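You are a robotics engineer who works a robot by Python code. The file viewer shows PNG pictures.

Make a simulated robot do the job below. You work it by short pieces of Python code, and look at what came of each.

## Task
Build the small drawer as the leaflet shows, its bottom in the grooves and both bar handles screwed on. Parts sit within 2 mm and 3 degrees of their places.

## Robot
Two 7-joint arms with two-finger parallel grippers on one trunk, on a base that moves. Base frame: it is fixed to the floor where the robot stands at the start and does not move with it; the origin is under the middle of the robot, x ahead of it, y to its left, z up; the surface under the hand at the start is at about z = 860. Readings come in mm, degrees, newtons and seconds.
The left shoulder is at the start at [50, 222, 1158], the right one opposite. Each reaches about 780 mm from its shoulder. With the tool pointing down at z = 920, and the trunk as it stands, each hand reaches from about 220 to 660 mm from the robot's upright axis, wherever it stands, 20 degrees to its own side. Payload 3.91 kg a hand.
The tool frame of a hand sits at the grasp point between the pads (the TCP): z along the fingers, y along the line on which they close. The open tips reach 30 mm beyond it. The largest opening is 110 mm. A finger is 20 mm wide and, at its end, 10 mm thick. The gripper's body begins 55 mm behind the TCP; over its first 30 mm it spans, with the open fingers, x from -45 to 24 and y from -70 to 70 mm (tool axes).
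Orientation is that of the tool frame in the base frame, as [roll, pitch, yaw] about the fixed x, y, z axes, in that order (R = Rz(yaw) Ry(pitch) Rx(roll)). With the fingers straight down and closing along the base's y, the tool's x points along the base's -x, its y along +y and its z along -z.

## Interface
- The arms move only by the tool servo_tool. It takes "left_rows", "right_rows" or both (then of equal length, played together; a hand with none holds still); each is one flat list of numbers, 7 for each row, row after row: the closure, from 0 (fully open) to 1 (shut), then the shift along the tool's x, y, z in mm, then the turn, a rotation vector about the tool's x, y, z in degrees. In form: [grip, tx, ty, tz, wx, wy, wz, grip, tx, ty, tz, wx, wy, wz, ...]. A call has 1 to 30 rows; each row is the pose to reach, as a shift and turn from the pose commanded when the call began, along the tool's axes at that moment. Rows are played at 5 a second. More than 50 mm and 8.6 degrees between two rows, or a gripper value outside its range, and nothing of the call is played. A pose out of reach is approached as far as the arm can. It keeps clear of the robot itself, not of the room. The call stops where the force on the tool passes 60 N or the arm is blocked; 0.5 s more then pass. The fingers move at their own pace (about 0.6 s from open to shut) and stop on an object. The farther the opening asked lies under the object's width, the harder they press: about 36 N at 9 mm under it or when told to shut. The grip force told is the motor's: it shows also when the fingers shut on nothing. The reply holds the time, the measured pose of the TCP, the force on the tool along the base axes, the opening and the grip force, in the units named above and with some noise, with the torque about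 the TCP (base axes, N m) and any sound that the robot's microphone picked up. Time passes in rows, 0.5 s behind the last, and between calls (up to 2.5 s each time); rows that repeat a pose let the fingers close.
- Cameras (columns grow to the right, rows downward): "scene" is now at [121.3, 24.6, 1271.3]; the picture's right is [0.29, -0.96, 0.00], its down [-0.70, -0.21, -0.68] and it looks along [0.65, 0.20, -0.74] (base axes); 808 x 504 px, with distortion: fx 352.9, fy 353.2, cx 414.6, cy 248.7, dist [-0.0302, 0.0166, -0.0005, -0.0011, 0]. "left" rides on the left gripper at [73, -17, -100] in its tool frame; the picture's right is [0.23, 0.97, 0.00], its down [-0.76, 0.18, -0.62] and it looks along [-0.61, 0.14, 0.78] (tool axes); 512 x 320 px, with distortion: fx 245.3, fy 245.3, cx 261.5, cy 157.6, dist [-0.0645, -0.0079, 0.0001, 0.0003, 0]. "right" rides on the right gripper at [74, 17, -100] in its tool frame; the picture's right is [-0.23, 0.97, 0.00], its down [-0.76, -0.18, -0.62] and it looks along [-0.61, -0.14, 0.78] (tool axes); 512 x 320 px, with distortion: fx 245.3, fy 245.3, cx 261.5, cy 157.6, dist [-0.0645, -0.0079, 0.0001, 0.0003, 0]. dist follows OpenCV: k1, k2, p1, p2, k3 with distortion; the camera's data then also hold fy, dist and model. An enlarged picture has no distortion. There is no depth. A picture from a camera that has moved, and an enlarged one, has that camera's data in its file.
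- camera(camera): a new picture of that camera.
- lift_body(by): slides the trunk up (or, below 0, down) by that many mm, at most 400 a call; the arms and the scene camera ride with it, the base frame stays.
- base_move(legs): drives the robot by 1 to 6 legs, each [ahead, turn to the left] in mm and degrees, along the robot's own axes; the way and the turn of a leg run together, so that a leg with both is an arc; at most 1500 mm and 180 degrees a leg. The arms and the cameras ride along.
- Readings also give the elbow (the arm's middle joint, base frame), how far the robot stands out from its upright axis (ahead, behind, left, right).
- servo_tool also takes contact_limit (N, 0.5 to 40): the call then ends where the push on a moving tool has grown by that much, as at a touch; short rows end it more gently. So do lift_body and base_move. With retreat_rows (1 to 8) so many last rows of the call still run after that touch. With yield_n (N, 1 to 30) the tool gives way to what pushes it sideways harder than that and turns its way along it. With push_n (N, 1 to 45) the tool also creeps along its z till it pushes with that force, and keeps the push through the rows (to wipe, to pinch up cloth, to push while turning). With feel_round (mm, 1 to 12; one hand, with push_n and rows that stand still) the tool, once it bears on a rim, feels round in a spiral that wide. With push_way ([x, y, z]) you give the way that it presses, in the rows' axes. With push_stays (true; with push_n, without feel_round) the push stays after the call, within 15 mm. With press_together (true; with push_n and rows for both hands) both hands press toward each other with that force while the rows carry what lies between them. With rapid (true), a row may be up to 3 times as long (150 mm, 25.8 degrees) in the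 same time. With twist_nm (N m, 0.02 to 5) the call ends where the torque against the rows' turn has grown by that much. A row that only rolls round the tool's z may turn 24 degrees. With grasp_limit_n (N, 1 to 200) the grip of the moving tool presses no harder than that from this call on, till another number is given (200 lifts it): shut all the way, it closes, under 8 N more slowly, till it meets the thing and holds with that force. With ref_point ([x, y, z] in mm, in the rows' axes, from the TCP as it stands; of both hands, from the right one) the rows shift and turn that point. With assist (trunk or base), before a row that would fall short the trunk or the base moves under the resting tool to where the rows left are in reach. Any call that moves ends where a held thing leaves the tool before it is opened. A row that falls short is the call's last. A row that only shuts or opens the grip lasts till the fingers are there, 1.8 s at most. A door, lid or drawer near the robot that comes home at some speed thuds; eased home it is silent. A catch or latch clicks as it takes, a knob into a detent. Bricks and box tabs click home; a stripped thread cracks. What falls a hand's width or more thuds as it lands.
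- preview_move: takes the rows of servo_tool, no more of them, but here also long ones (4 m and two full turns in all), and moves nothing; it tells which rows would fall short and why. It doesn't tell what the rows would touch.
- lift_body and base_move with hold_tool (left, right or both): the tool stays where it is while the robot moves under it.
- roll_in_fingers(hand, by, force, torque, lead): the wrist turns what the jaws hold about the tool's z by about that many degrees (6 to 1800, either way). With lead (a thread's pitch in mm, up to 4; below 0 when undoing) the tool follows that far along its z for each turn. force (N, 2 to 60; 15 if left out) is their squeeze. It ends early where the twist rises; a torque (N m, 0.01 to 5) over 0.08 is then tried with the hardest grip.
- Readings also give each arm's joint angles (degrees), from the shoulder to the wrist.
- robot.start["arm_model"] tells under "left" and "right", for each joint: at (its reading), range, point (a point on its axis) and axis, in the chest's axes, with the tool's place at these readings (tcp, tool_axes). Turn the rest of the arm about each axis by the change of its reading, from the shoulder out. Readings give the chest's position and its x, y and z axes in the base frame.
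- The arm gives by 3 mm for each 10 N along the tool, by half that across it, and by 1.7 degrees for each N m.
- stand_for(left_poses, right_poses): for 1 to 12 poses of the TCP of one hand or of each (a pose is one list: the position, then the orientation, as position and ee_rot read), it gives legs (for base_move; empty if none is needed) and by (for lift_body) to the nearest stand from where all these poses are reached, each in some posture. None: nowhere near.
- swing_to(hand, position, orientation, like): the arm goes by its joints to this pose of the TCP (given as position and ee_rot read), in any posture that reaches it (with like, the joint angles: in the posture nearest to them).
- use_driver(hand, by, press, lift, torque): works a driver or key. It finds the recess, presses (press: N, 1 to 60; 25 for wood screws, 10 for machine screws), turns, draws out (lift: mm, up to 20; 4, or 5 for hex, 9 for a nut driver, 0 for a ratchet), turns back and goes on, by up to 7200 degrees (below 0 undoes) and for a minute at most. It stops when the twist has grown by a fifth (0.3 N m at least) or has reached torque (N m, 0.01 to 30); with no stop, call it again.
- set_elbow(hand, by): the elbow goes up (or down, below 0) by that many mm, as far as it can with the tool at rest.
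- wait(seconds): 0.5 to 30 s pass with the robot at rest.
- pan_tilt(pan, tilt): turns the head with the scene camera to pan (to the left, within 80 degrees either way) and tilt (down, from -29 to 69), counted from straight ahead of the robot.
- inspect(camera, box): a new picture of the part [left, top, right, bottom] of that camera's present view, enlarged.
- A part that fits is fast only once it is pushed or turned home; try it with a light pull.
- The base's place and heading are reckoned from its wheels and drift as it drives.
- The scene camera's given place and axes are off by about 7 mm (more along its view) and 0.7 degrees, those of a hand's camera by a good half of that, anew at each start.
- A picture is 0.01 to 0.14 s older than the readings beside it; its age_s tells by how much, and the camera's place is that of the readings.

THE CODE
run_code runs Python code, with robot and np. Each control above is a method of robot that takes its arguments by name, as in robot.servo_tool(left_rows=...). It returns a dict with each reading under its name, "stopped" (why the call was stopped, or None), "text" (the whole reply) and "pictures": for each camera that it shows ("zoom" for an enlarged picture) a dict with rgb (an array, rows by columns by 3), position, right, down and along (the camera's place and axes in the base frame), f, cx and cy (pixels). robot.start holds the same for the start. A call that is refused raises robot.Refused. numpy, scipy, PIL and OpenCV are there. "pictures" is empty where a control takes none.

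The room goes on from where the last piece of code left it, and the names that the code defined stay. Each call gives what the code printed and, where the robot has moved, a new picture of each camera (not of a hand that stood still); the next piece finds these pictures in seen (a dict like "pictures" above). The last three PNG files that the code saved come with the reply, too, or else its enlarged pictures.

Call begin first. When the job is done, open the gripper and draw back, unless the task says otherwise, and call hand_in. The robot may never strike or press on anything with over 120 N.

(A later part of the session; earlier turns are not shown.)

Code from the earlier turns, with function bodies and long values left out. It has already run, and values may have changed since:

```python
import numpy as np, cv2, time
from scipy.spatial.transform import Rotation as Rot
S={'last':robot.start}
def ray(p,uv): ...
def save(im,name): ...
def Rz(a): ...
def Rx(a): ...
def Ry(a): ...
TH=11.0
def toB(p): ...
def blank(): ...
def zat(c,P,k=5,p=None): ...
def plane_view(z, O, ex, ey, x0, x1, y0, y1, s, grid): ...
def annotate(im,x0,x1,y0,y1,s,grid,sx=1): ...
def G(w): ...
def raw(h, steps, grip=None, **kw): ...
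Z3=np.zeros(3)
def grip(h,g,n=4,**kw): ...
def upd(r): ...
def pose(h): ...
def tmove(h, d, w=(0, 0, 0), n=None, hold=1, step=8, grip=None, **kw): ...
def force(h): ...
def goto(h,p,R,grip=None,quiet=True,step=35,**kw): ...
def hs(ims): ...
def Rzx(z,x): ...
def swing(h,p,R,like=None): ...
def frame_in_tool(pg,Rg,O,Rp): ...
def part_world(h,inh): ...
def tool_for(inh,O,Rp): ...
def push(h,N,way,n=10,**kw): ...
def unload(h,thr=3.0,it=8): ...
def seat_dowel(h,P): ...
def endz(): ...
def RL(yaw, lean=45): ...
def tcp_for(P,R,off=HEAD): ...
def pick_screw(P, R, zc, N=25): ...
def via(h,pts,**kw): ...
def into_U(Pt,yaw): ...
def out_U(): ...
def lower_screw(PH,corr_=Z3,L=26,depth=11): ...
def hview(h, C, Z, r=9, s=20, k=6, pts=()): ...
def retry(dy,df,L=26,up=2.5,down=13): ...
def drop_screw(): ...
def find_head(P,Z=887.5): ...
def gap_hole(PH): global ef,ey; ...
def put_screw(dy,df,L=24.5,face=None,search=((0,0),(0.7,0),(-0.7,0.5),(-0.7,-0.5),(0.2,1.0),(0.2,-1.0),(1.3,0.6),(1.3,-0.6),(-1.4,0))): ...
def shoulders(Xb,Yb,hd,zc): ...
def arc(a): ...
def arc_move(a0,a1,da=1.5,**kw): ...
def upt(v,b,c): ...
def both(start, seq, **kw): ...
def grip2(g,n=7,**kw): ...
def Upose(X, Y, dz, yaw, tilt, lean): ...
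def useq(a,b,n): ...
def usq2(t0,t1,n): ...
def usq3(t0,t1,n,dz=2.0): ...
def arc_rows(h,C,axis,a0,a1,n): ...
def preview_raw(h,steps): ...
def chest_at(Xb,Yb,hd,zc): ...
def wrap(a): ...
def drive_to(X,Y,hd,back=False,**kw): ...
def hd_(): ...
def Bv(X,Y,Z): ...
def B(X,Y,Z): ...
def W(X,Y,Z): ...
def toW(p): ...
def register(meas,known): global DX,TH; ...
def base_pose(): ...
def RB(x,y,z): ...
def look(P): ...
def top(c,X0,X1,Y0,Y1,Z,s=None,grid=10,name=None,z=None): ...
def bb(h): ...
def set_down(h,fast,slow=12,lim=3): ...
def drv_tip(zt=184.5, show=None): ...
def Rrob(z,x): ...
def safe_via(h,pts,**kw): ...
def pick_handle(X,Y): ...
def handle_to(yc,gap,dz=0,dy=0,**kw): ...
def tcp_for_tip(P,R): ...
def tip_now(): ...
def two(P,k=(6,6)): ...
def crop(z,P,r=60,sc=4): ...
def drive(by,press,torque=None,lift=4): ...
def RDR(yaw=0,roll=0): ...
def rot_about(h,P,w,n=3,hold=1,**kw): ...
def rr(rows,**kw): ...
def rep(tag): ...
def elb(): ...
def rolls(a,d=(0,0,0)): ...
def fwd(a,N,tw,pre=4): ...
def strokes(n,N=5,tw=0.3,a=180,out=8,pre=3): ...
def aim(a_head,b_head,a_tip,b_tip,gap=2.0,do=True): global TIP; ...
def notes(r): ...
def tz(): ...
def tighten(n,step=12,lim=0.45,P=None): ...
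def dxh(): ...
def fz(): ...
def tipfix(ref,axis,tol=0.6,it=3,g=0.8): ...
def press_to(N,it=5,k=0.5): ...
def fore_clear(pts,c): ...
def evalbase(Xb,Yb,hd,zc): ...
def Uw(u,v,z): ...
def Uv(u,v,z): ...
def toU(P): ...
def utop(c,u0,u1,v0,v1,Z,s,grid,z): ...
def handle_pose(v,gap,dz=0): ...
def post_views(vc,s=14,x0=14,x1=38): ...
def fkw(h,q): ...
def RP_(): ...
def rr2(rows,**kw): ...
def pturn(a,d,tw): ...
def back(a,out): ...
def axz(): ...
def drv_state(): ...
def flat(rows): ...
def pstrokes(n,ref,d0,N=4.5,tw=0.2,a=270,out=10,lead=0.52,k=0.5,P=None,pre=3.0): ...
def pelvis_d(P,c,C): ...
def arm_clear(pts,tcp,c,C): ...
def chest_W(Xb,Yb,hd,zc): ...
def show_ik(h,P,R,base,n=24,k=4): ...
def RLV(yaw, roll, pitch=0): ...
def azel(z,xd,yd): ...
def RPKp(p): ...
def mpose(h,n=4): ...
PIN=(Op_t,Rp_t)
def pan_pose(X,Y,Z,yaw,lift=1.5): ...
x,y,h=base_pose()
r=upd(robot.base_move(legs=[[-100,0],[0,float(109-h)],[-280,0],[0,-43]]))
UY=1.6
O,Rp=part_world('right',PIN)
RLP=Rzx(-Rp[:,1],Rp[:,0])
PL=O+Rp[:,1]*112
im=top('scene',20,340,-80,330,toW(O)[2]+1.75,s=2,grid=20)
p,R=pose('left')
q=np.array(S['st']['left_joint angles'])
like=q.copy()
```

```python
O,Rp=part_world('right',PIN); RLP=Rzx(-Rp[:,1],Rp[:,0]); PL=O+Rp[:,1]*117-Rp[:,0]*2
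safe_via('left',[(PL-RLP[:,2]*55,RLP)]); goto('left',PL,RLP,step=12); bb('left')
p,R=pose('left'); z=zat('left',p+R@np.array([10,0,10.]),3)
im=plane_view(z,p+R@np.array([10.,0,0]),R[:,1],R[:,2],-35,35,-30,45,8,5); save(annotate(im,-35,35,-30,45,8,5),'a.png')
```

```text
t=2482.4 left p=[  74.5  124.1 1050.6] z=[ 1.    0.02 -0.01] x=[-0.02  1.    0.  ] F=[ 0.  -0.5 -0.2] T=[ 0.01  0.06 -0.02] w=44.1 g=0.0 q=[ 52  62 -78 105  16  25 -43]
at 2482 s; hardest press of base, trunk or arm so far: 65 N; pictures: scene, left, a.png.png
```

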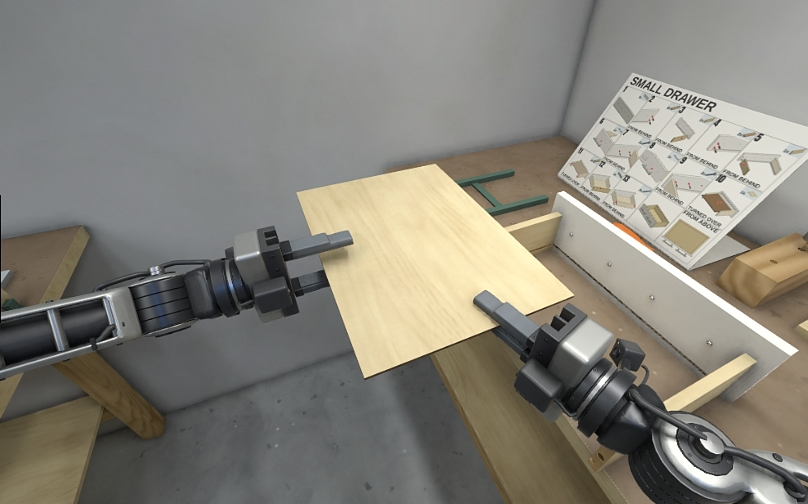

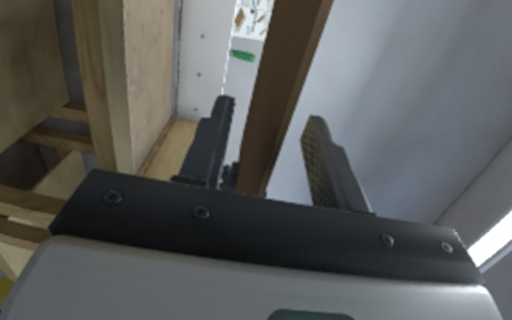

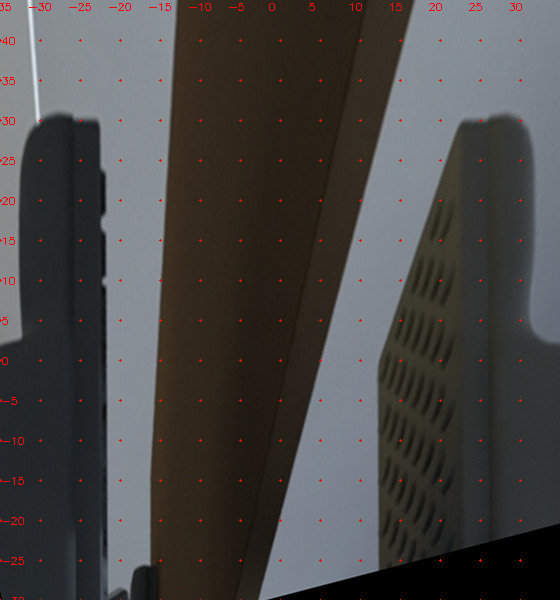

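```python
grip('left',G(12),n=4); grip('left',1,n=6); bb('left'); bb('right')
O,Rp=part_world('right',PIN); pg,Rg=pose('left'); LIN=frame_in_tool(pg,Rg,O,Rp); print(LIN[0],np.round(LIN[1],3))
grip('right',G(10),n=3); grip('right',G(30),n=3); bb('left')
tmove('right',(0,0,-60),step=12) if 'every row' in robot.preview_move(right_rows=[G(30),0,0,-60,0,0,0])['text'] else print('no retreat')
bb('right'); elb(); blank()
```

```text
t=2486.7 left p=[  74.1  123.3 1051.5] z=[ 1.    0.02 -0.01] x=[-0.02  1.   -0.  ] F=[0.3 0.3 0.4] T=[-0.04 -0.11  0.12] w=3.7 g=35.8 q=[ 51  62 -78 105  16  25 -43]
t=2486.7 right p=[ 224.7  -39.2 1049.7] z=[-0.28  0.96  0.  ] x=[ 0.96  0.28 -0.01] F=[-0.2 -0.1 -3.6] T=[-0.59 -0.13 -0.07] w=3.6 g=36.4 q=[ 15  56 -56 133 -51 -23   3]
[  3.19  -0.2  117.41] [[ 1. -0. -0.]
 [ 0. -0.  1.]
 [-0. -1. -0.]]
t=2489.4 left p=[  74.4  124.  1049. ] z=[ 1.    0.02 -0.02] x=[-0.02  1.    0.  ] F=[ 0.5 -0.6  0.2] T=[0.01 0.36 0.  ] w=3.7 g=36.5 q=[ 52  62 -79 105  16  24 -43]
t=2491.0 right p=[ 241.1  -95.8 1049.5] z=[-0.28  0.96  0.  ] x=[ 0.96  0.28 -0.  ] F=[ 0.  -0.7  0.6] T=[ 0.03 -0.01 -0.01] w=29.5 g=0.0 q=[ -8  64 -40 140 -72 -20  21]
   elbow [ 450. -513. 1098.] [ -8  64 -40 140 -72 -20  21]
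at 2491 s; hardest press of base, trunk or arm so far: 65 N; pictures: scene, right, left
```

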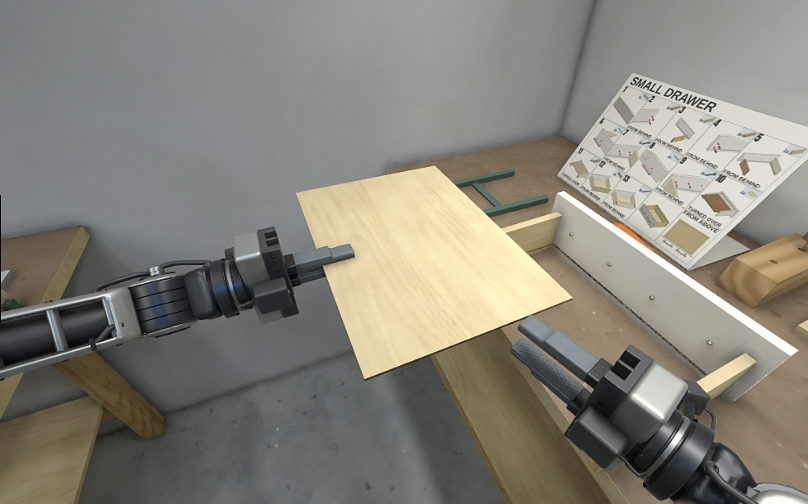

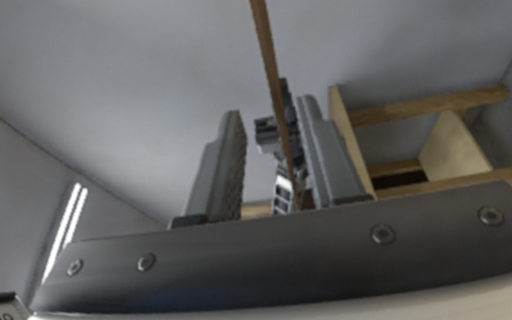

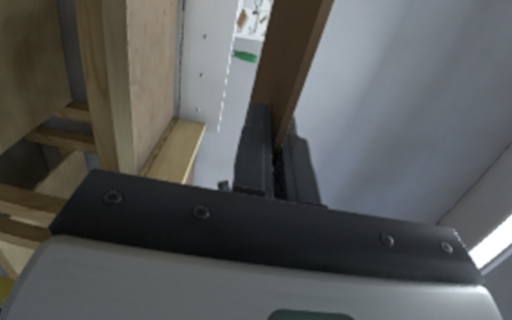

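```python
LIN=(np.array([2.0,0,117.4]),np.array([[1.,0,0],[0,0,1],[0,-1,0]]))
ZG=873.8
def lp_pose(u,v=0,z=ZG,pitch=0,roll=0):
    # u: front edge of the panel relative to the front's inner face
    Rp=Rz(TH+UY)@Ry(pitch)@Rx(roll)@Rz(90); F=Uw(u,v,z); return tool_for(LIN,F+Rp[:,1]*127,Rp)
def lp_corners():
    O,Rp=part_world('left',LIN); return O-Rp[:,1]*127+Rp[:,0]*180,O-Rp[:,1]*127-Rp[:,0]*180
RV=Rzx(B(0,0,-1),B(0.8,0.6,0))
ok=safe_via('right',[(W(330,-100,1130),Rzx(B(-0.1,0.8,-0.6),B(1,0.1,0))),(W(400,-90,1080),RV)]); bb('right'); elb()
for s in [(-275,60,1000),(-268,10,920),(-262,0,ZG+3)]:
    ok=ok and safe_via('left',[lp_pose(*s)]); print(toW(np.array(S['st']['left_elbow'])).round(0),np.round(S['st']['left_joint angles']))
if ok: goto('left',*lp_pose(-260)); bb('left'); print([toU(c).round(1) for c in lp_corners()])
look(Uw(-245,0,880)); blank()
```

```text
NOT DONE: right hand would fall short: row 2, 3, 4, 5, 6 (row 2: joint 4 at its end (1 is at the shoulder); short by 21.0 mm and 7.0 degrees; the last pose is in reach with the trunk moved by -100.0 mm; with assist the robot looks for a place from which the rows are in reach)
t=2491.0 right p=[ 241.1  -95.8 1049.5] z=[-0.28  0.96  0.  ] x=[ 0.96  0.28 -0.  ] F=[ 0.  -0.7  0.6] T=[ 0.03 -0.01 -0.01] w=29.5 g=0.0 q=[ -8  64 -40 140 -72 -20  21]
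   elbow [ 450. -513. 1098.] [ -8  64 -40 140 -72 -20  21]
[-365.   10. 1146.] [ 52.  62. -79. 105.  16.  24. -43.]
[-365.   10. 1146.] [ 52.  62. -79. 105.  16.  24. -43.]
[-365.   10. 1146.] [ 52.  62. -79. 105.  16.  24. -43.]
at 2493 s; hardest press of base, trunk or arm so far: 65 N; pictures: scene
```

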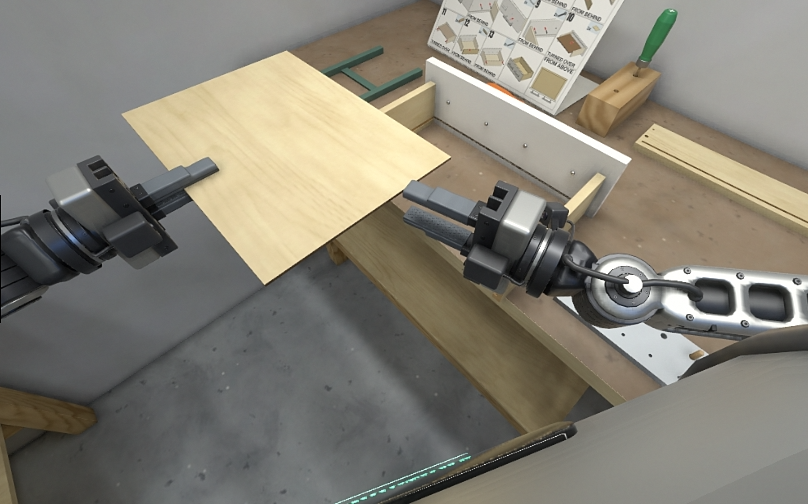

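```python
ok=safe_via('right',[(W(440,-70,1060),Rzx(B(-0.2,0.9,-0.35),B(1,0.2,0))),(W(450,-60,1070),RV)]); bb('right'); elb()
for s in [(-275,60,1000),(-268,10,920),(-262,0,ZG+3)]:
    ok=ok and safe_via('left',[lp_pose(*s)]); print(toW(np.array(S['st']['left_elbow'])).round(0),np.round(S['st']['left_joint angles']))
if ok: goto('left',*lp_pose(-260)); bb('left'); print([toU(c).round(1) for c in lp_corners()])
blank()
```

```text
NOT DONE: right hand would fall short: row 7, 8, 9, 10, 11 (row 7: joint 2, 7 at its end (1 is at the shoulder); short by 4.0 mm and 8.0 degrees; another posture of the arm reaches the last pose; with assist the robot looks for a place from which the rows are in reach)
t=2494.7 right p=[ 439.9  -71.  1062. ] z=[-0.21  0.91 -0.35] x=[ 0.98  0.22 -0.01] F=[ 0.2  0.3 -0.5] T=[-0.01 -0.01 -0.01] w=29.5 g=0.1 q=[ -24  103   -7  120 -111  -13  104]
   elbow [ 497. -483. 1290.] [ -24  103   -7  120 -111  -13  104]
[-365.   10. 1146.] [ 52.  62. -79. 105.  16.  24. -43.]
[-365.   10. 1146.] [ 52.  62. -79. 105.  16.  24. -43.]
[-365.   10. 1146.] [ 52.  62. -79. 105.  16.  24. -43.]
at 2495 s; hardest press of base, trunk or arm so far: 65 N; pictures: scene, right
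```

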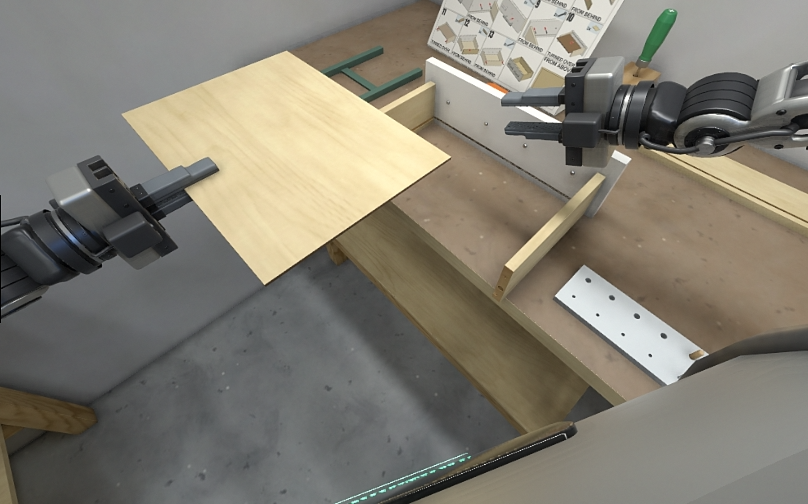

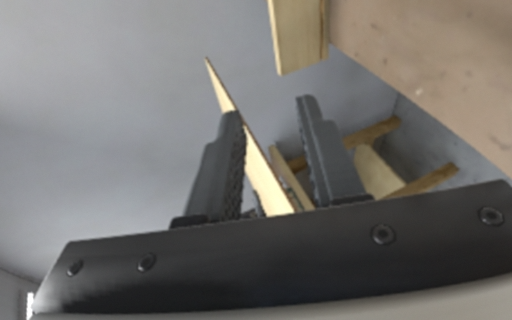

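```python
ok=True
for s in [(-275,60,1000),(-268,10,920),(-262,0,ZG+3)]:
    ok=ok and safe_via('left',[lp_pose(*s)]); print(toW(np.array(S['st']['left_elbow'])).round(0),np.round(S['st']['left_joint angles']))
if ok: goto('left',*lp_pose(-260)); bb('left'); print([toU(c).round(1) for c in lp_corners()])
look(Uw(-245,0,880))
cl,cr=lp_corners()
a=zat('scene',Uw(-252,176,878),6); b=zat('scene',Uw(-252,-176,878),6)
save(hs([crop(a,Uw(-252,176,878),90,2),crop(b,Uw(-252,-176,878),90,2)]),'a.png')
```

```text
[-400.  -34. 1133.] [ 30.  68. -70. 113.  23.  28. -62.]
[-386.  -53. 1080.] [ 18.  59. -71. 106.  25.  32. -77.]
[-366.  -59. 1055.] [ 17.  53. -73.  96.  22.  37. -77.]
t=2500.5 left p=[ 44.4  -2.1 873.1] z=[ 1.    0.03 -0.01] x=[-0.03  1.   -0.  ] F=[0.4 0.6 0.1] T=[-0.04  0.34  0.01] w=3.7 g=35.6 q=[ 16  52 -73  96  22  36 -78]
[array([-261.5,  180.5,  871.4]), array([-260.6, -179.5,  871.5])]
at 2502 s; hardest press of base, trunk or arm so far: 65 N; pictures: scene, left, a.png.png
```

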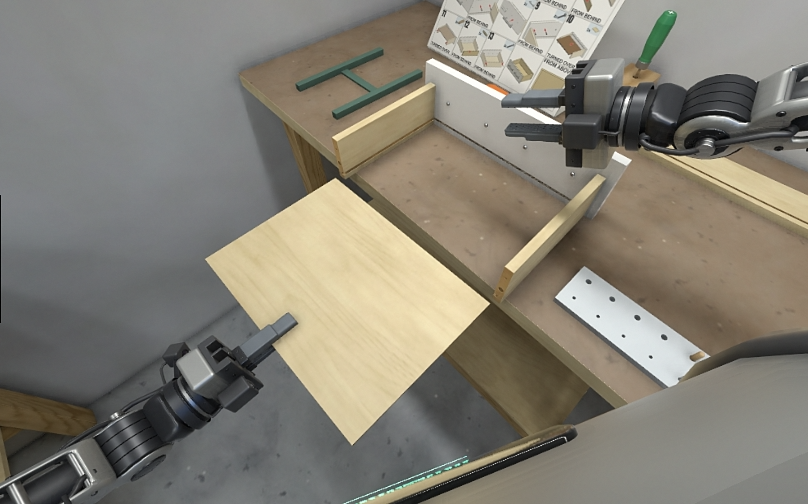

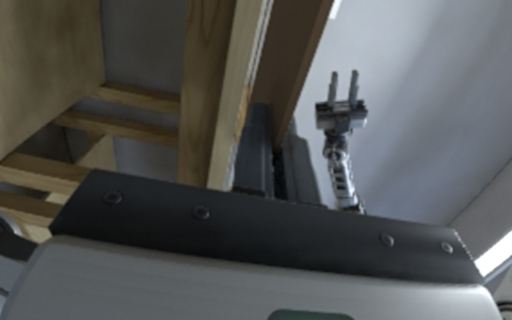

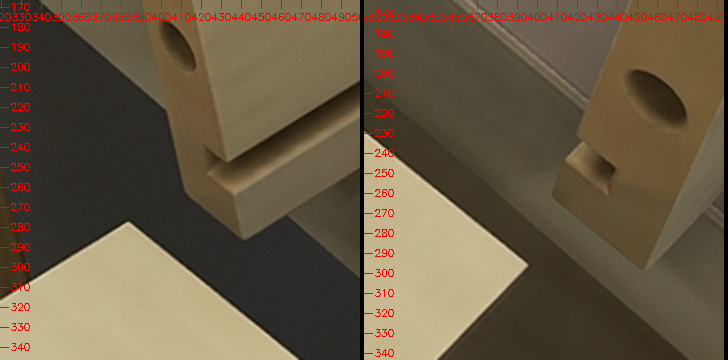

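```python
def lp_fix(u=None,v=None,z=None,roll=None,pitch=0.0,yaw=0.0,it=2,g=0.85):
    # correct the measured panel pose; turn about the middle of its front edge
    for i in range(it):
        O,Rp=part_world('left',LIN); F=O-Rp[:,1]*127; Fu=toU(F)
        Rt=Rz(TH+UY+yaw)@Ry(pitch)@Rx(0 if roll is None else roll)@Rz(90)
        w=Rot.from_matrix(Rt@Rp.T).as_rotvec(degrees=True)*g
        d=Uv(0 if u is None else u-Fu[0],0 if v is None else v-Fu[1],0 if z is None else z-Fu[2])*g
        p=pose('left')[0]; dp=F+Rot.from_rotvec(w,degrees=True).apply(p-F)-p+d
        raw('left',[(dp/2,w/2),(dp,w),(dp,w)])
    print('corners',[toU(c).round(1) for c in lp_corners()])
lp_fix(u=-254,v=0,z=878)
def lp_views(k=6,r=45,sc=5):
    global VA,VB,PA,PB
    PA=Uw(-246,178,876); PB=Uw(-246,-178,876); VA=zat('scene',PA,k); VB=zat('scene',PB,k)
    return hs([crop(VA,PA,r,sc),crop(VB,PB,r,sc)])
save(lp_views(),'a.png')
r=raw('left',[(Uv(0.5*k,0,0),Z3) for k in range(1,29)],contact_limit=2); bb('left'); print([toU(c).round(1) for c in lp_corners()])
save(lp_views(),'b.png')
```

```text
corners [array([-254.2,  178.6,  876.7]), array([-256.5, -181.4,  877.2])]
   ! stopped in row 21 (left hand): the force on the tool changed by as much as was asked; the commanded pose now lies on the row's line, as far along as the tool got
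t=2508.4 left p=[ 59.6  -1.4 876.8] z=[ 1.    0.02 -0.01] x=[-0.02  1.   -0.  ] F=[ 0.7  0.  -0.3] T=[-0.03  0.36 -0.04] w=3.7 g=36.1 q=[ 18  51 -73  97  22  33 -77]
[array([-244.7,  178.6,  874.7]), array([-247. , -181.4,  875.2])]
at 2508 s; hardest press of base, trunk or arm so far: 65 N; pictures: scene, left, a.png.png, b.png.png
```

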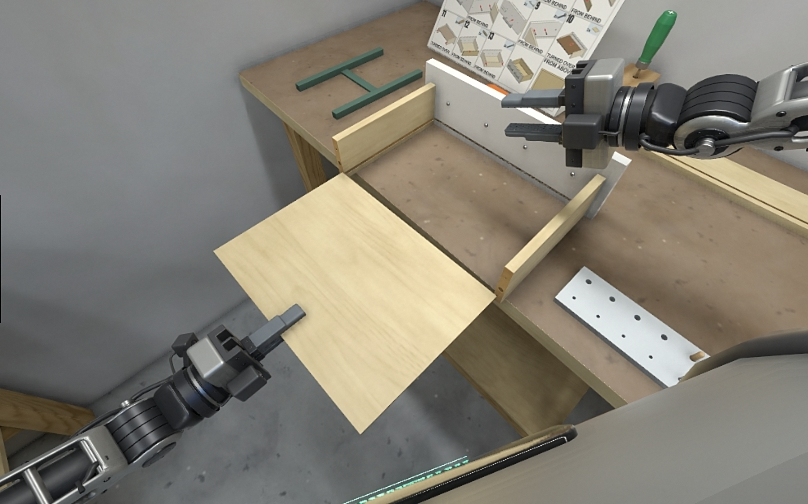

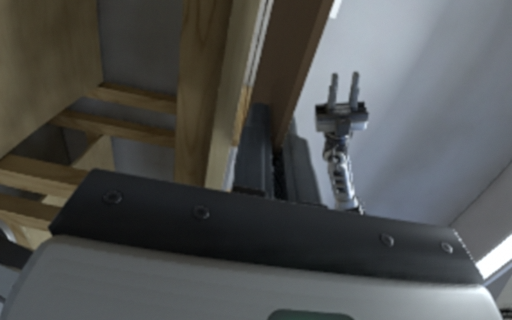

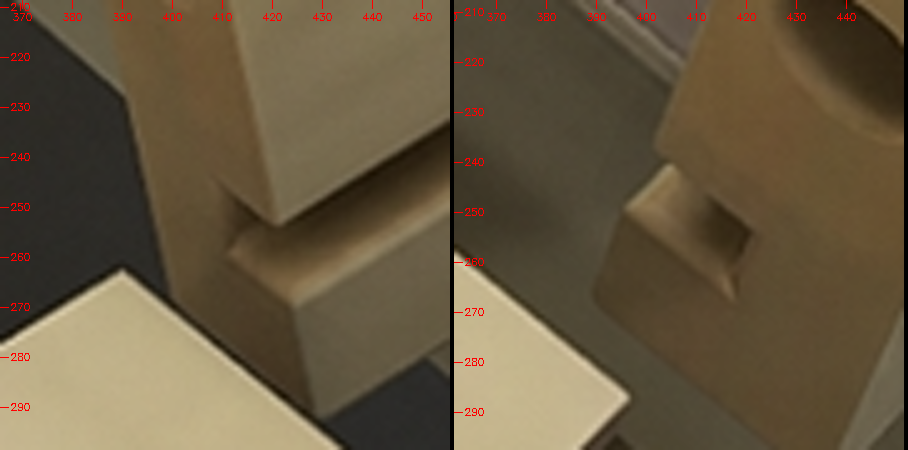

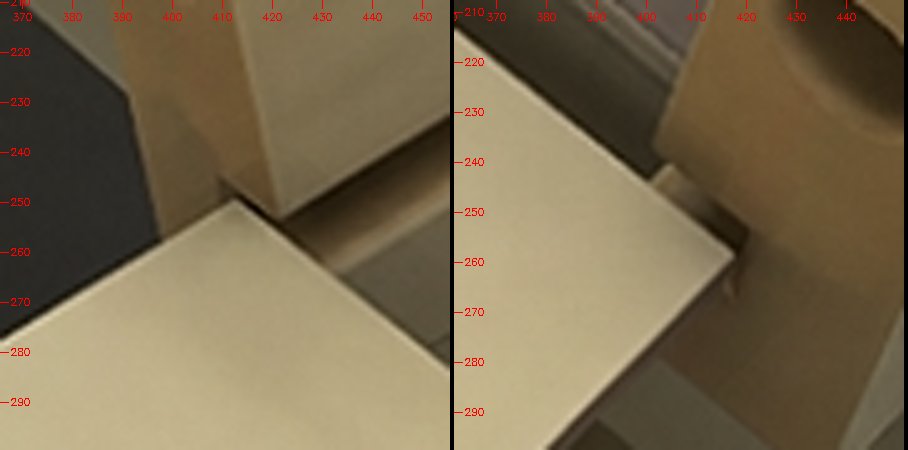

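```python
def onu(z,uv,u=-245):
    v=ray(z,uv)[0]; n=Uv(1,0,0); t=((Uw(u,0,0)-z['position'])@n)/(v@n); return toU(z['position']+t*v).round(1)
for n,z,pts in (('L',VA,dict(corner=(412.7,249.7),up_out=(409.7,245),up_in=(421,254),lo_out=(411.5,260),lo_in=(424,270),bot_in=(429,292))),('R',VB,dict(corner=(417.7,259),up_out=(421,254),up_in=(402,237.5),lo_out=(418,268),lo_in=(395.5,250),bot_in=(389,267)))):
    for k,uv in pts.items(): print(n,k,onu(z,uv))
blank()
```

```text
L corner [-245.   178.   877.3]
L up_out [-245.   179.2  878.5]
L up_in [-245.   173.6  878.5]
L lo_out [-245.   180.1  871.6]
L lo_in [-245.   173.9  871.6]
L bot_in [-245.   173.7  862.4]
R corner [-245.  -180.8  875.4]
R up_out [-245.  -181.   878.4]
R up_in [-245.  -175.1  879. ]
R lo_out [-245.  -181.7  872. ]
R lo_in [-245.  -174.8  872. ]
R bot_in [-245.  -174.9  863. ]
at 2508 s; hardest press of base, trunk or arm so far: 65 N; pictures: none, as the robot has not moved
```

```python
r=raw('left',[(Uv(0.5*k,0,0),Z3) for k in (1,2,3,4,4,4,4)]); bb('left'); print([toU(c).round(1) for c in lp_corners()])
save(lp_views(),'b.png')
```

```text
t=2509.9 left p=[ 61.4  -0.6 878.4] z=[ 1.    0.03 -0.  ] x=[-0.03  1.    0.  ] F=[-1.7 -0.5  0. ] T=[0.02 0.34 0.12] w=3.7 g=36.7 q=[ 17  50 -72  97  22  33 -77]
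[array([-243.5,  180.3,  878.8]), array([-244.5, -179.7,  877.3])]
at 2510 s; hardest press of base, trunk or arm so far: 65 N; pictures: scene, b.png.png
```

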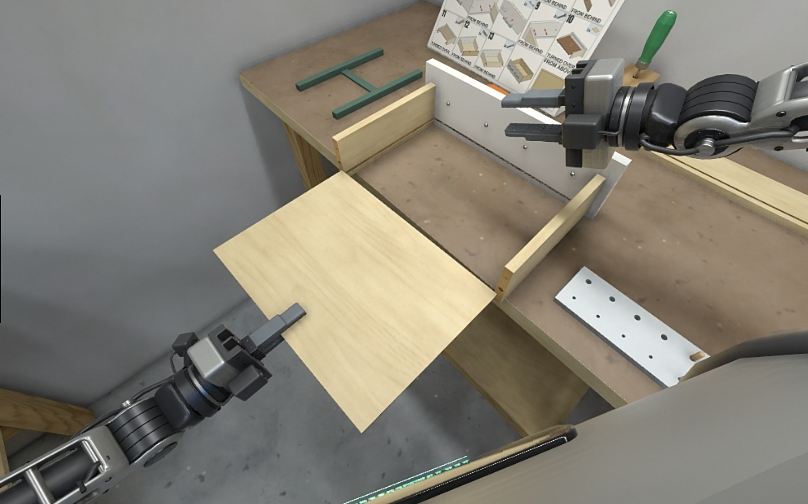

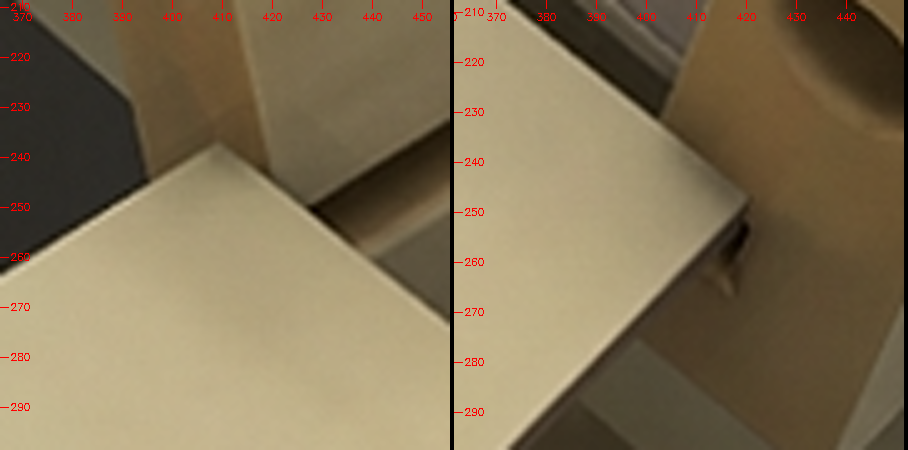

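```python
cL=onu(VA,(409.3,237.3)); cR=onu(VB,(420.5,247.5)); print(cL,cR)
dzL=876.9-cL[2]; dzR=877.1-cR[2]; dv=-0.9-(cL[1]+cR[1])/2; print(dzL,dzR,dv)
wr=Uv(1,0,0)*np.degrees((dzL-dzR)/360)
r=raw('left',[(Uv(-0.5*k/6,dv*k/6,(dzL+dzR)/2*k/6),wr*k/6) for k in (1,2,3,4,5,6,6,6)]); bb('left'); print([toU(c).round(1) for c in lp_corners()])
save(lp_views(),'b.png')
```

```text
[-245.   178.7  882. ] [-245.  -180.2  880.6]
-5.100000000000023 -3.5 -0.15000000000000002
t=2511.6 left p=[ 61.1  -0.4 873.1] z=[1.   0.03 0.  ] x=[-0.03  1.   -0.  ] F=[-1.1  0.4 -0.4] T=[-0.04  0.36  0.01] w=3.7 g=36.4 q=[ 17  50 -72  96  21  34 -77]
[array([-244.3,  181.1,  872.8]), array([-244.4, -178.9,  873.7])]
at 2512 s; hardest press of base, trunk or arm so far: 65 N; pictures: scene, left, b.png.png
```

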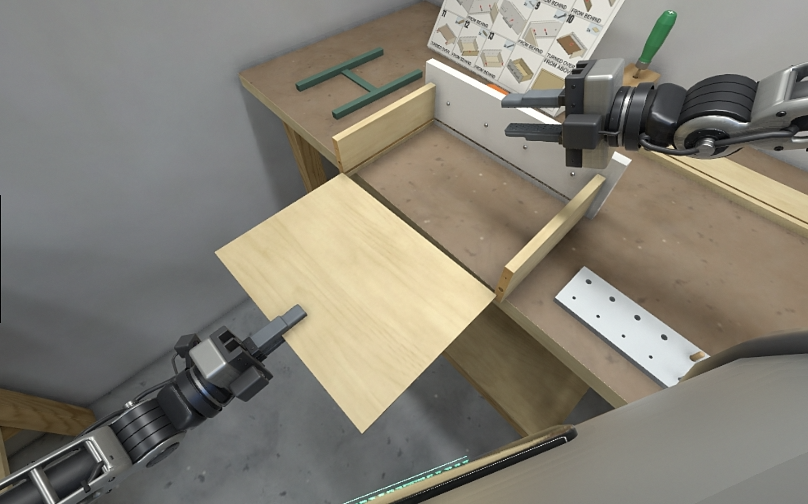

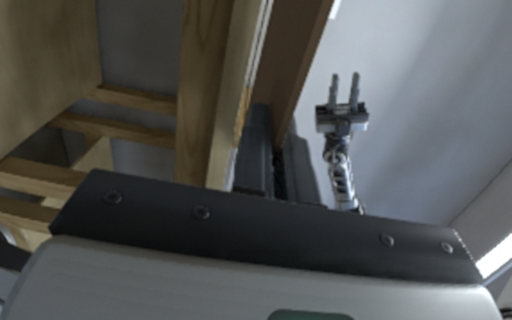

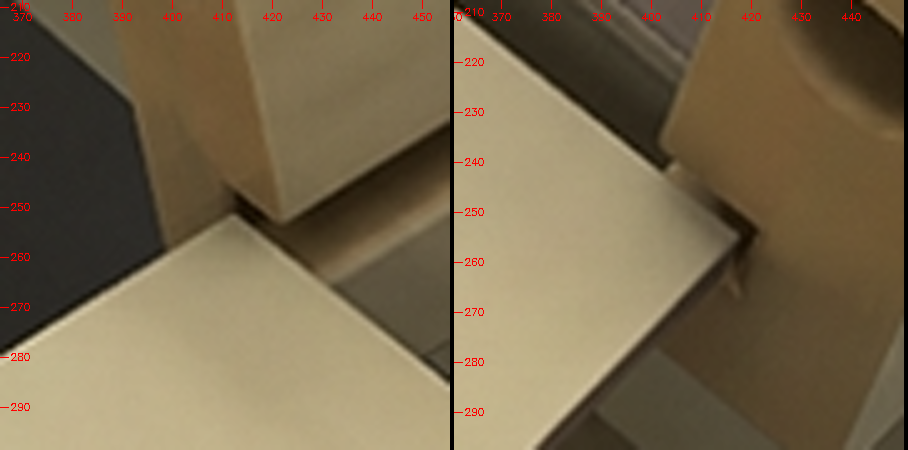

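```python
print(onu(VA,(412.3,251.5)),onu(VA,(410.3,245.3)),onu(VB,(418,255)),onu(VB,(421.8,254)))
wr=Uv(1,0,0)*np.degrees(0.6/360)
raw('left',[(Uv(0,-0.8,0.3),wr)]*3); bb('left')
r=raw('left',[(Uv(0.6*k,0,0),Z3) for k in (1,2,3,4,5,6,6,6)]); bb('left'); print([toU(c).round(1) for c in lp_corners()])
save(lp_views(),'b.png')
```

```text
[-245.   178.4  876.2] [-245.   178.8  878.5] [-245.  -180.5  877.1] [-245.  -181.3  878.6]
t=2512.3 left p=[ 61.   -1.  873.4] z=[1.   0.03 0.  ] x=[-0.03  1.   -0.  ] F=[ 0.1 -0.5 -0.1] T=[-0.05  0.39 -0.01] w=3.7 g=35.8 q=[ 17  50 -72  96  21  34 -77]
t=2514.0 left p=[ 63.1  -3.  873.6] z=[1.   0.02 0.  ] x=[-0.02  1.   -0.  ] F=[-2.7  1.1  0.7] T=[-0.01  0.3  -0.24] w=3.7 g=35.5 q=[ 18  50 -73  95  21  34 -77]
[array([-241. ,  176.6,  873.4]), array([-243.7, -183.4,  873.9])]
at 2514 s; hardest press of base, trunk or arm so far: 65 N; pictures: scene, b.png.png
```

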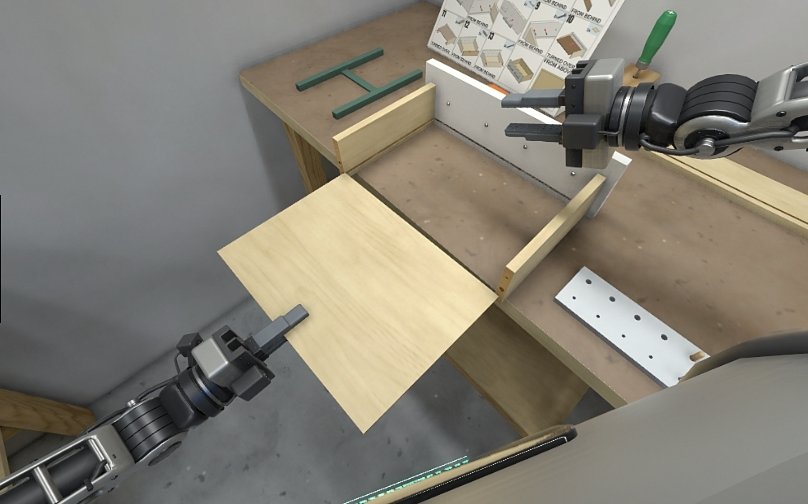

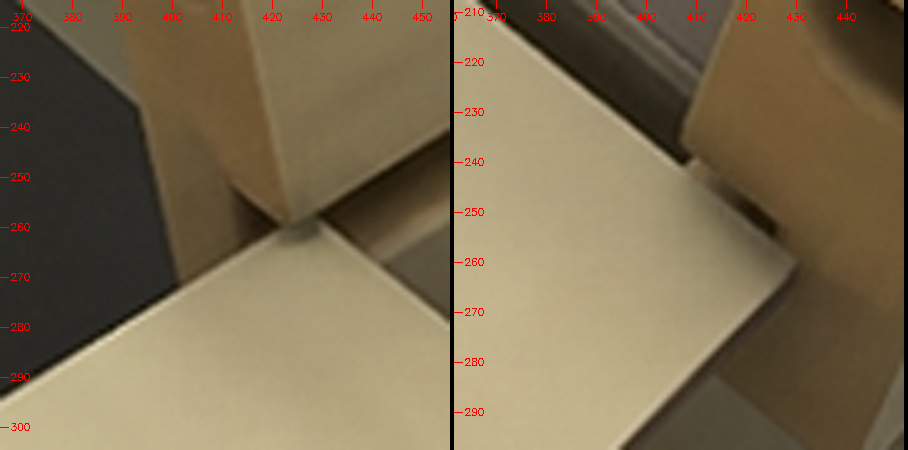

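```python
r=raw('left',[(Uv(-0.15*k,0.5*k,0),Z3) for k in (1,2,3,4,5,6,6,6)]); bb('left'); print([toU(c).round(1) for c in lp_corners()])
save(lp_views(),'b.png')
```

```text
t=2515.7 left p=[ 64.    0.6 874. ] z=[ 1.    0.02 -0.  ] x=[-0.02  1.    0.  ] F=[ 0.6 -0.8  0.1] T=[-0.    0.36 -0.15] w=3.7 g=36.4 q=[ 18  50 -73  95  21  34 -76]
[array([-240.5,  180.8,  873.5]), array([-242.3, -179.2,  873.5])]
at 2516 s; hardest press of base, trunk or arm so far: 65 N; pictures: scene, left, b.png.png
```

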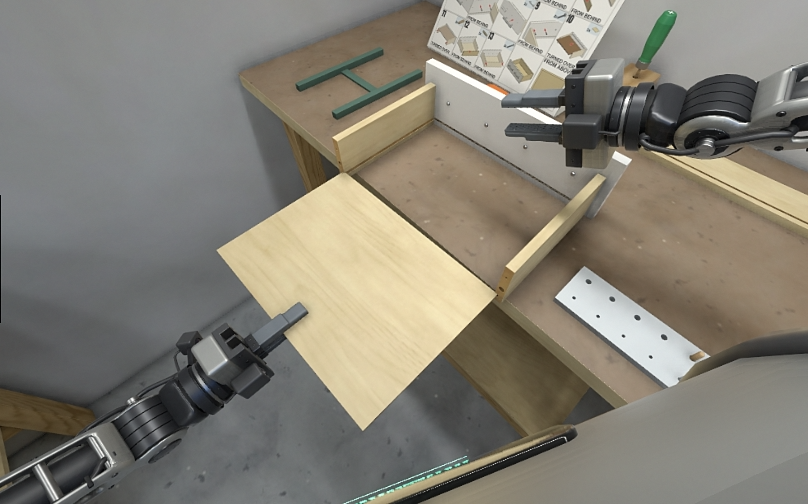

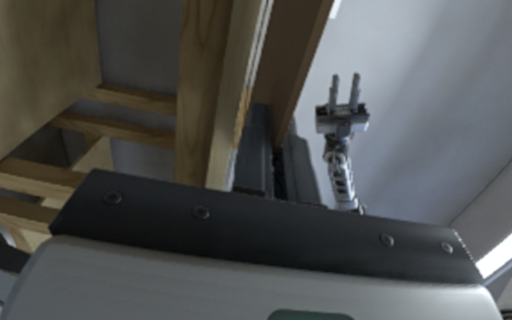

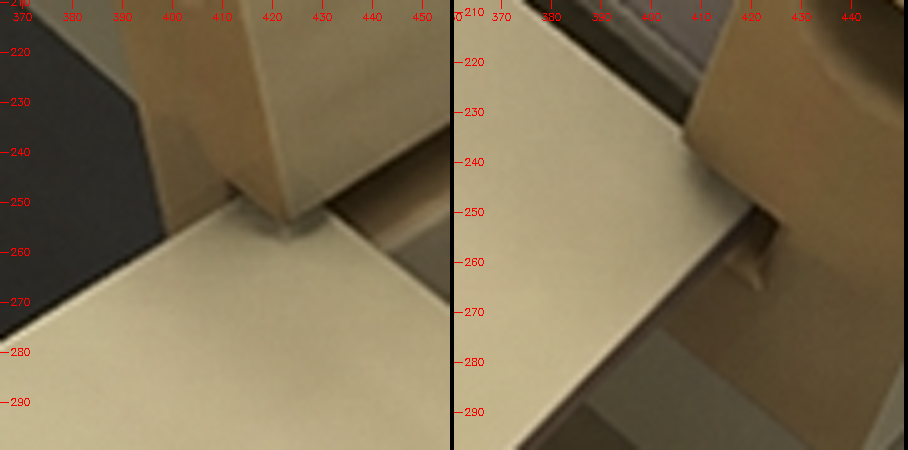

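```python
def slide(d,st=3):
    n=int(np.ceil(d/st)); r=raw('left',[(Uv(d*k/n,-0.0,0),Z3) for k in list(range(1,n+1))+[n,n]])
    F=Rz(-TH-UY)@force('left'); T=Rz(-TH-UY)@np.array(S['st']['left_torque']); print([toU(c).round(1) for c in lp_corners()],'F',F.round(1),'T',T.round(2),np.round(S['st']['left_joint angles']).astype(int)); return F,T
for d in (8,15,25,30):
    F,T=slide(d,2.5)
    if F[0]<-3: break
save(lp_views(),'b.png')
```

```text
[array([-232.1,  182.1,  873.8]), array([-234.4, -177.9,  874. ])] F [-1.4 -1.   0.2] T [-0.01  0.4  -0.25] [ 19  48 -73  95  21  33 -76]
[array([-217.6,  181.5,  873.1]), array([-219.3, -178.5,  873.2])] F [-1.2 -1.6  0.2] T [ 0.03  0.43 -0.14] [ 19  46 -72  94  21  31 -76]
[array([-192.7,  182.2,  873.3]), array([-193.7, -177.8,  873.8])] F [-0.4 -0.5  0.5] T [ 0.02  0.36 -0.07] [ 21  42 -72  92  20  29 -76]
[array([-162.5,  181.1,  874.4]), array([-163.9, -178.9,  874.6])] F [-0.1 -1.3  0.7] T [-0.    0.42 -0.15] [ 22  38 -72  90  20  26 -75]
at 2524 s; hardest press of base, trunk or arm so far: 65 N; pictures: scene, left, b.png.png
```

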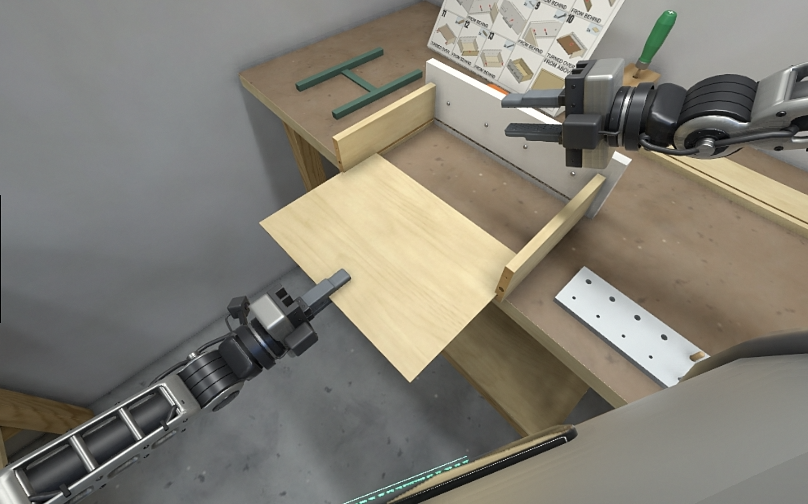

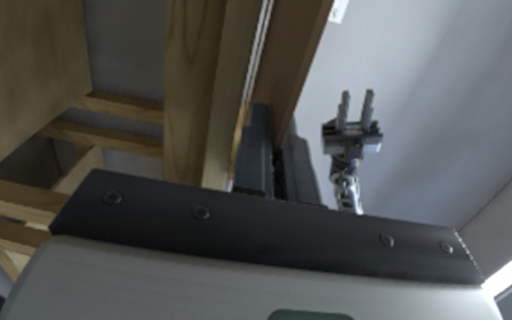

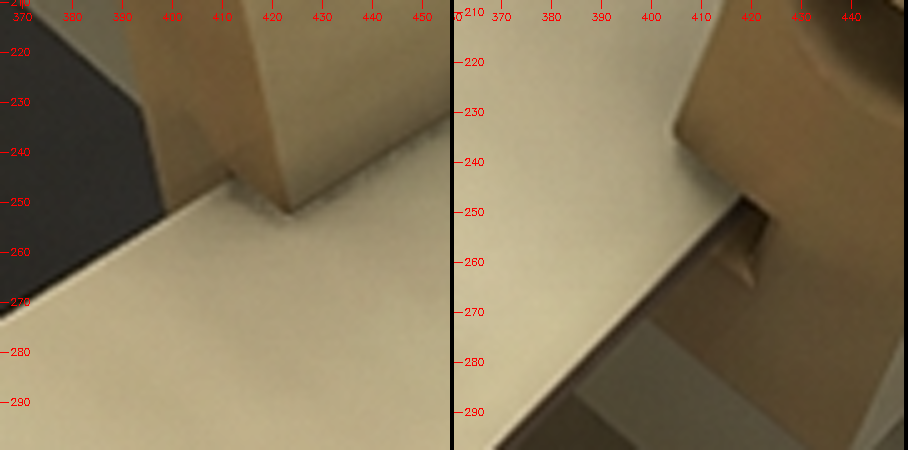

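```python
raw('left',[(Uv(0,-0.7,-0.9),Z3)]*2)
for d in (35,35,35,35):
    F,T=slide(d,3)
    if F[0]<-3: break
bb('left'); save(lp_views(),'b.png')
```

```text
[array([-128.6,  181.4,  873.7]), array([-129. , -178.6,  873.4])] F [-0.4  0.3  0.4] T [ 0.01  0.34 -0.03] [ 24  32 -72  86  19  23 -75]
[array([-94.2, 181.6, 874.1]), array([ -95. , -178.4,  874.4])] F [ 0.5 -0.1  0.7] T [-0.01  0.35 -0.07] [ 26  26 -73  81  18  22 -74]
[array([-58.6, 182. , 874. ]), array([ -59.1, -178. ,  874.1])] F [-0.1  0.5 -1.1] T [ 0.02  0.41 -0.05] [ 29  20 -73  76  18  21 -73]
[array([-22.2, 180.9, 874.5]), array([ -22.7, -179.1,  875. ])] F [-0.3  0.6  0.4] T [ 0.02  0.45 -0.01] [ 32  14 -75  69  21  21 -75]
t=2537.0 left p=[282.8   5.9 875.7] z=[ 1.    0.03 -0.  ] x=[-0.03  1.   -0.  ] F=[-0.3  0.5  0.4] T=[ 0.01  0.45 -0.01] w=3.7 g=35.7 q=[ 32  14 -75  69  21  21 -75]
at 2537 s; hardest press of base, trunk or arm so far: 65 N; pictures: scene, left, b.png.png
```

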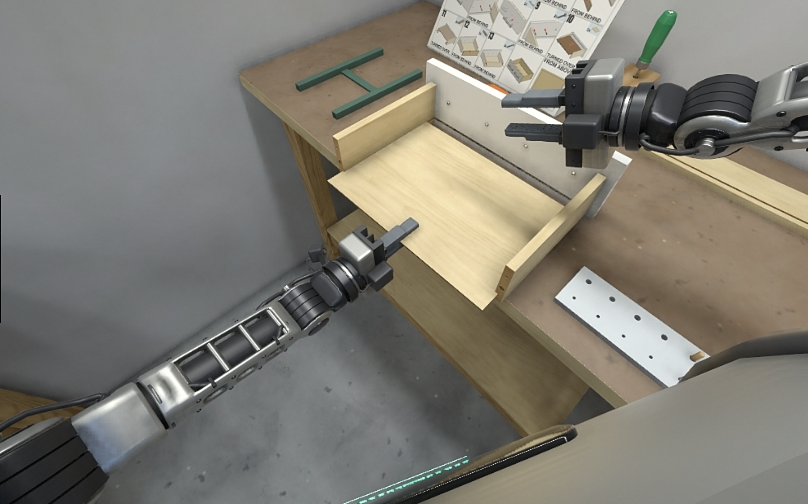

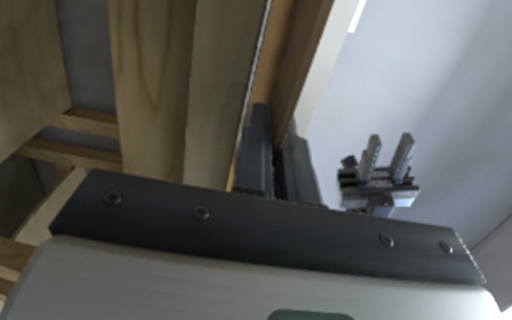

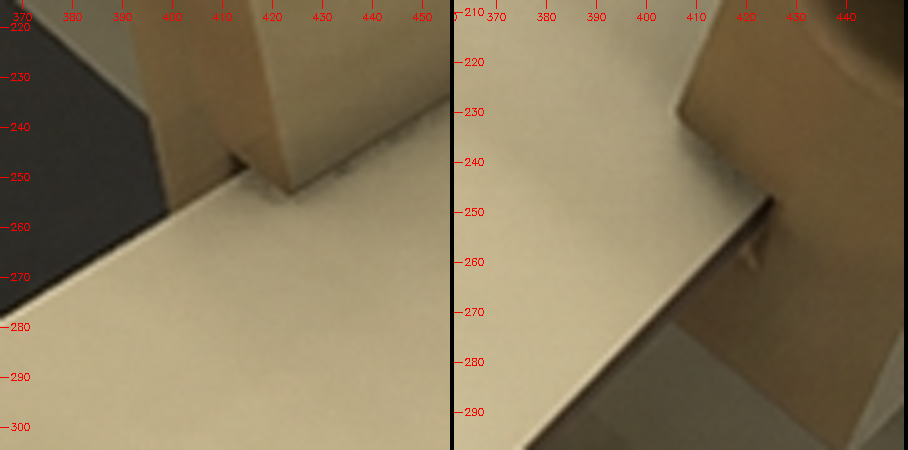

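```python
raw('left',[(Uv(0,0,-1.6),Z3)]*3); grip('left',G(16),n=4); bb('left')
raw('left',[(Uv(-8*k,0,0),Z3) for k in (1,2,3,4,5,6,6)]); grip('left',1,n=4)
p,R=pose('left'); pu=toU(p); print(pu)
raw('left',[(Uv(0,-pu[1],878.0-pu[2]),Z3)]*3); bb('left')
def pushL(d,st=1.5):
    n=int(np.ceil(d/st)); r=raw('left',[(Uv(d*k/n,0,0),Z3) for k in list(range(1,n+1))+[n,n]]); p,R=pose('left')
    print('tip u',toU(p+R[:,2]*30).round(1),'F',(Rz(-TH-UY)@force('left')).round(1))
for d in (10,10,8,4): pushL(d)
im=top('scene',280,600,-230,250,876,s=2,grid=20); save(im,'a.png')
```

```text
t=2539.5 left p=[282.6   5.8 874.9] z=[1.   0.03 0.01] x=[-0.03  1.   -0.  ] F=[0.4 0.  0.2] T=[-0.01  0.    0.01] w=15.9 g=0.1 q=[ 32  13 -75  68  21  23 -75]
[-314.6    -0.52  874.98]
t=2542.9 left p=[234.5   6.2 877.3] z=[1.   0.03 0.01] x=[-0.03  1.    0.  ] F=[-0.2 -0.3 -0.4] T=[-0.   -0.01  0.01] w=0.0 g=28.0 q=[ 28  22 -74  78  20  22 -75]
tip u [-275.8    0.3  877.6] F [-1.9  0.3  1.4]
tip u [-266.3    1.   877.7] F [-0.9  0.9  1.2]
tip u [-257.1    0.4  878. ] F [-1.2 -0.1  0.8]
tip u [-254.2    0.7  878.3] F [-0.3 -0.2  0.3]
at 2550 s; hardest press of base, trunk or arm so far: 65 N; pictures: scene, left, a.png.png
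```

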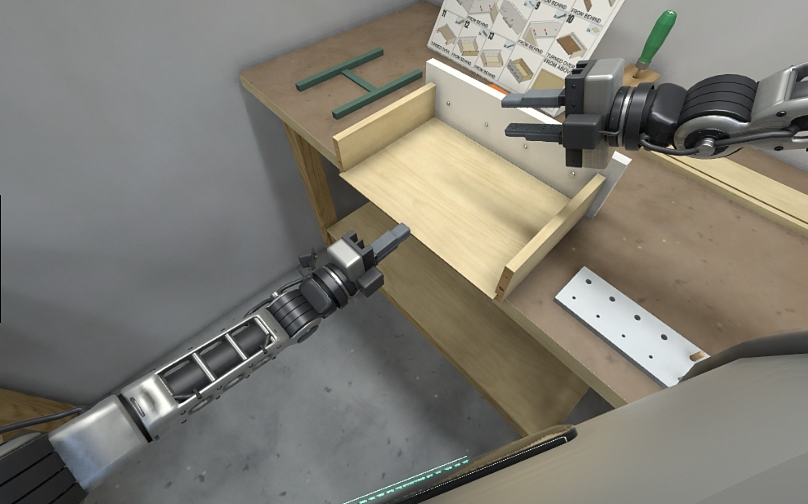

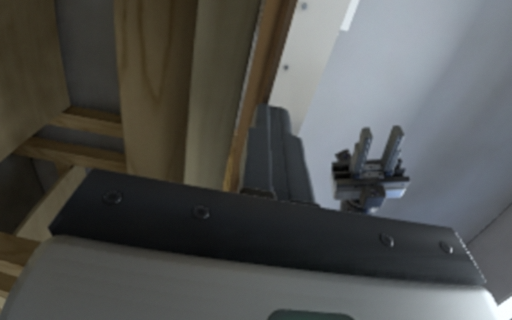

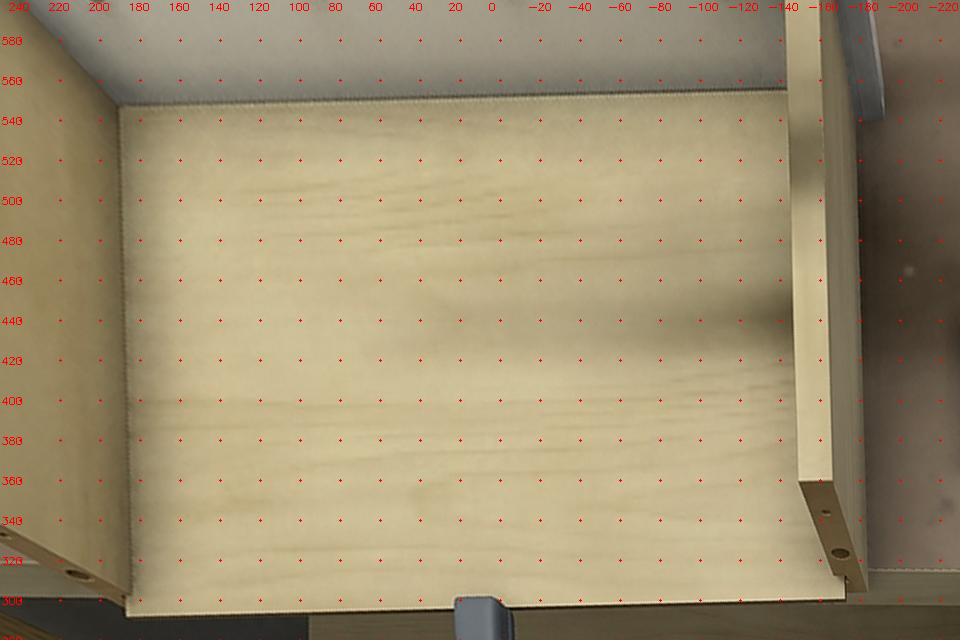

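```python
for i in range(6):
    pushL(2.5,1.0)
    if (Rz(-TH-UY)@force('left'))[0]<-3.5: break
def rear_views():
    a=utop('scene',-265,-230,155,195,876,9,5,zat('scene',Uw(-246,176,876),6)); b=utop('scene',-265,-230,-195,-155,876,9,5,zat('scene',Uw(-246,-176,876),6)); return hs([a,b])
save(rear_views(),'a.png'); z=zat('scene',Uw(0,0,876),2.5); save(z['rgb'],'b.png')
```

```text
tip u [-251.1    0.4  880. ] F [-0.9 -1.   1.2]
tip u [-249.6    0.2  879.1] F [-1.8 -0.3  0.2]
tip u [-247.5    0.   878.4] F [-7.   0.2  3.4]
at 2553 s; hardest press of base, trunk or arm so far: 65 N; pictures: scene, left, a.png.png, b.png.png
```

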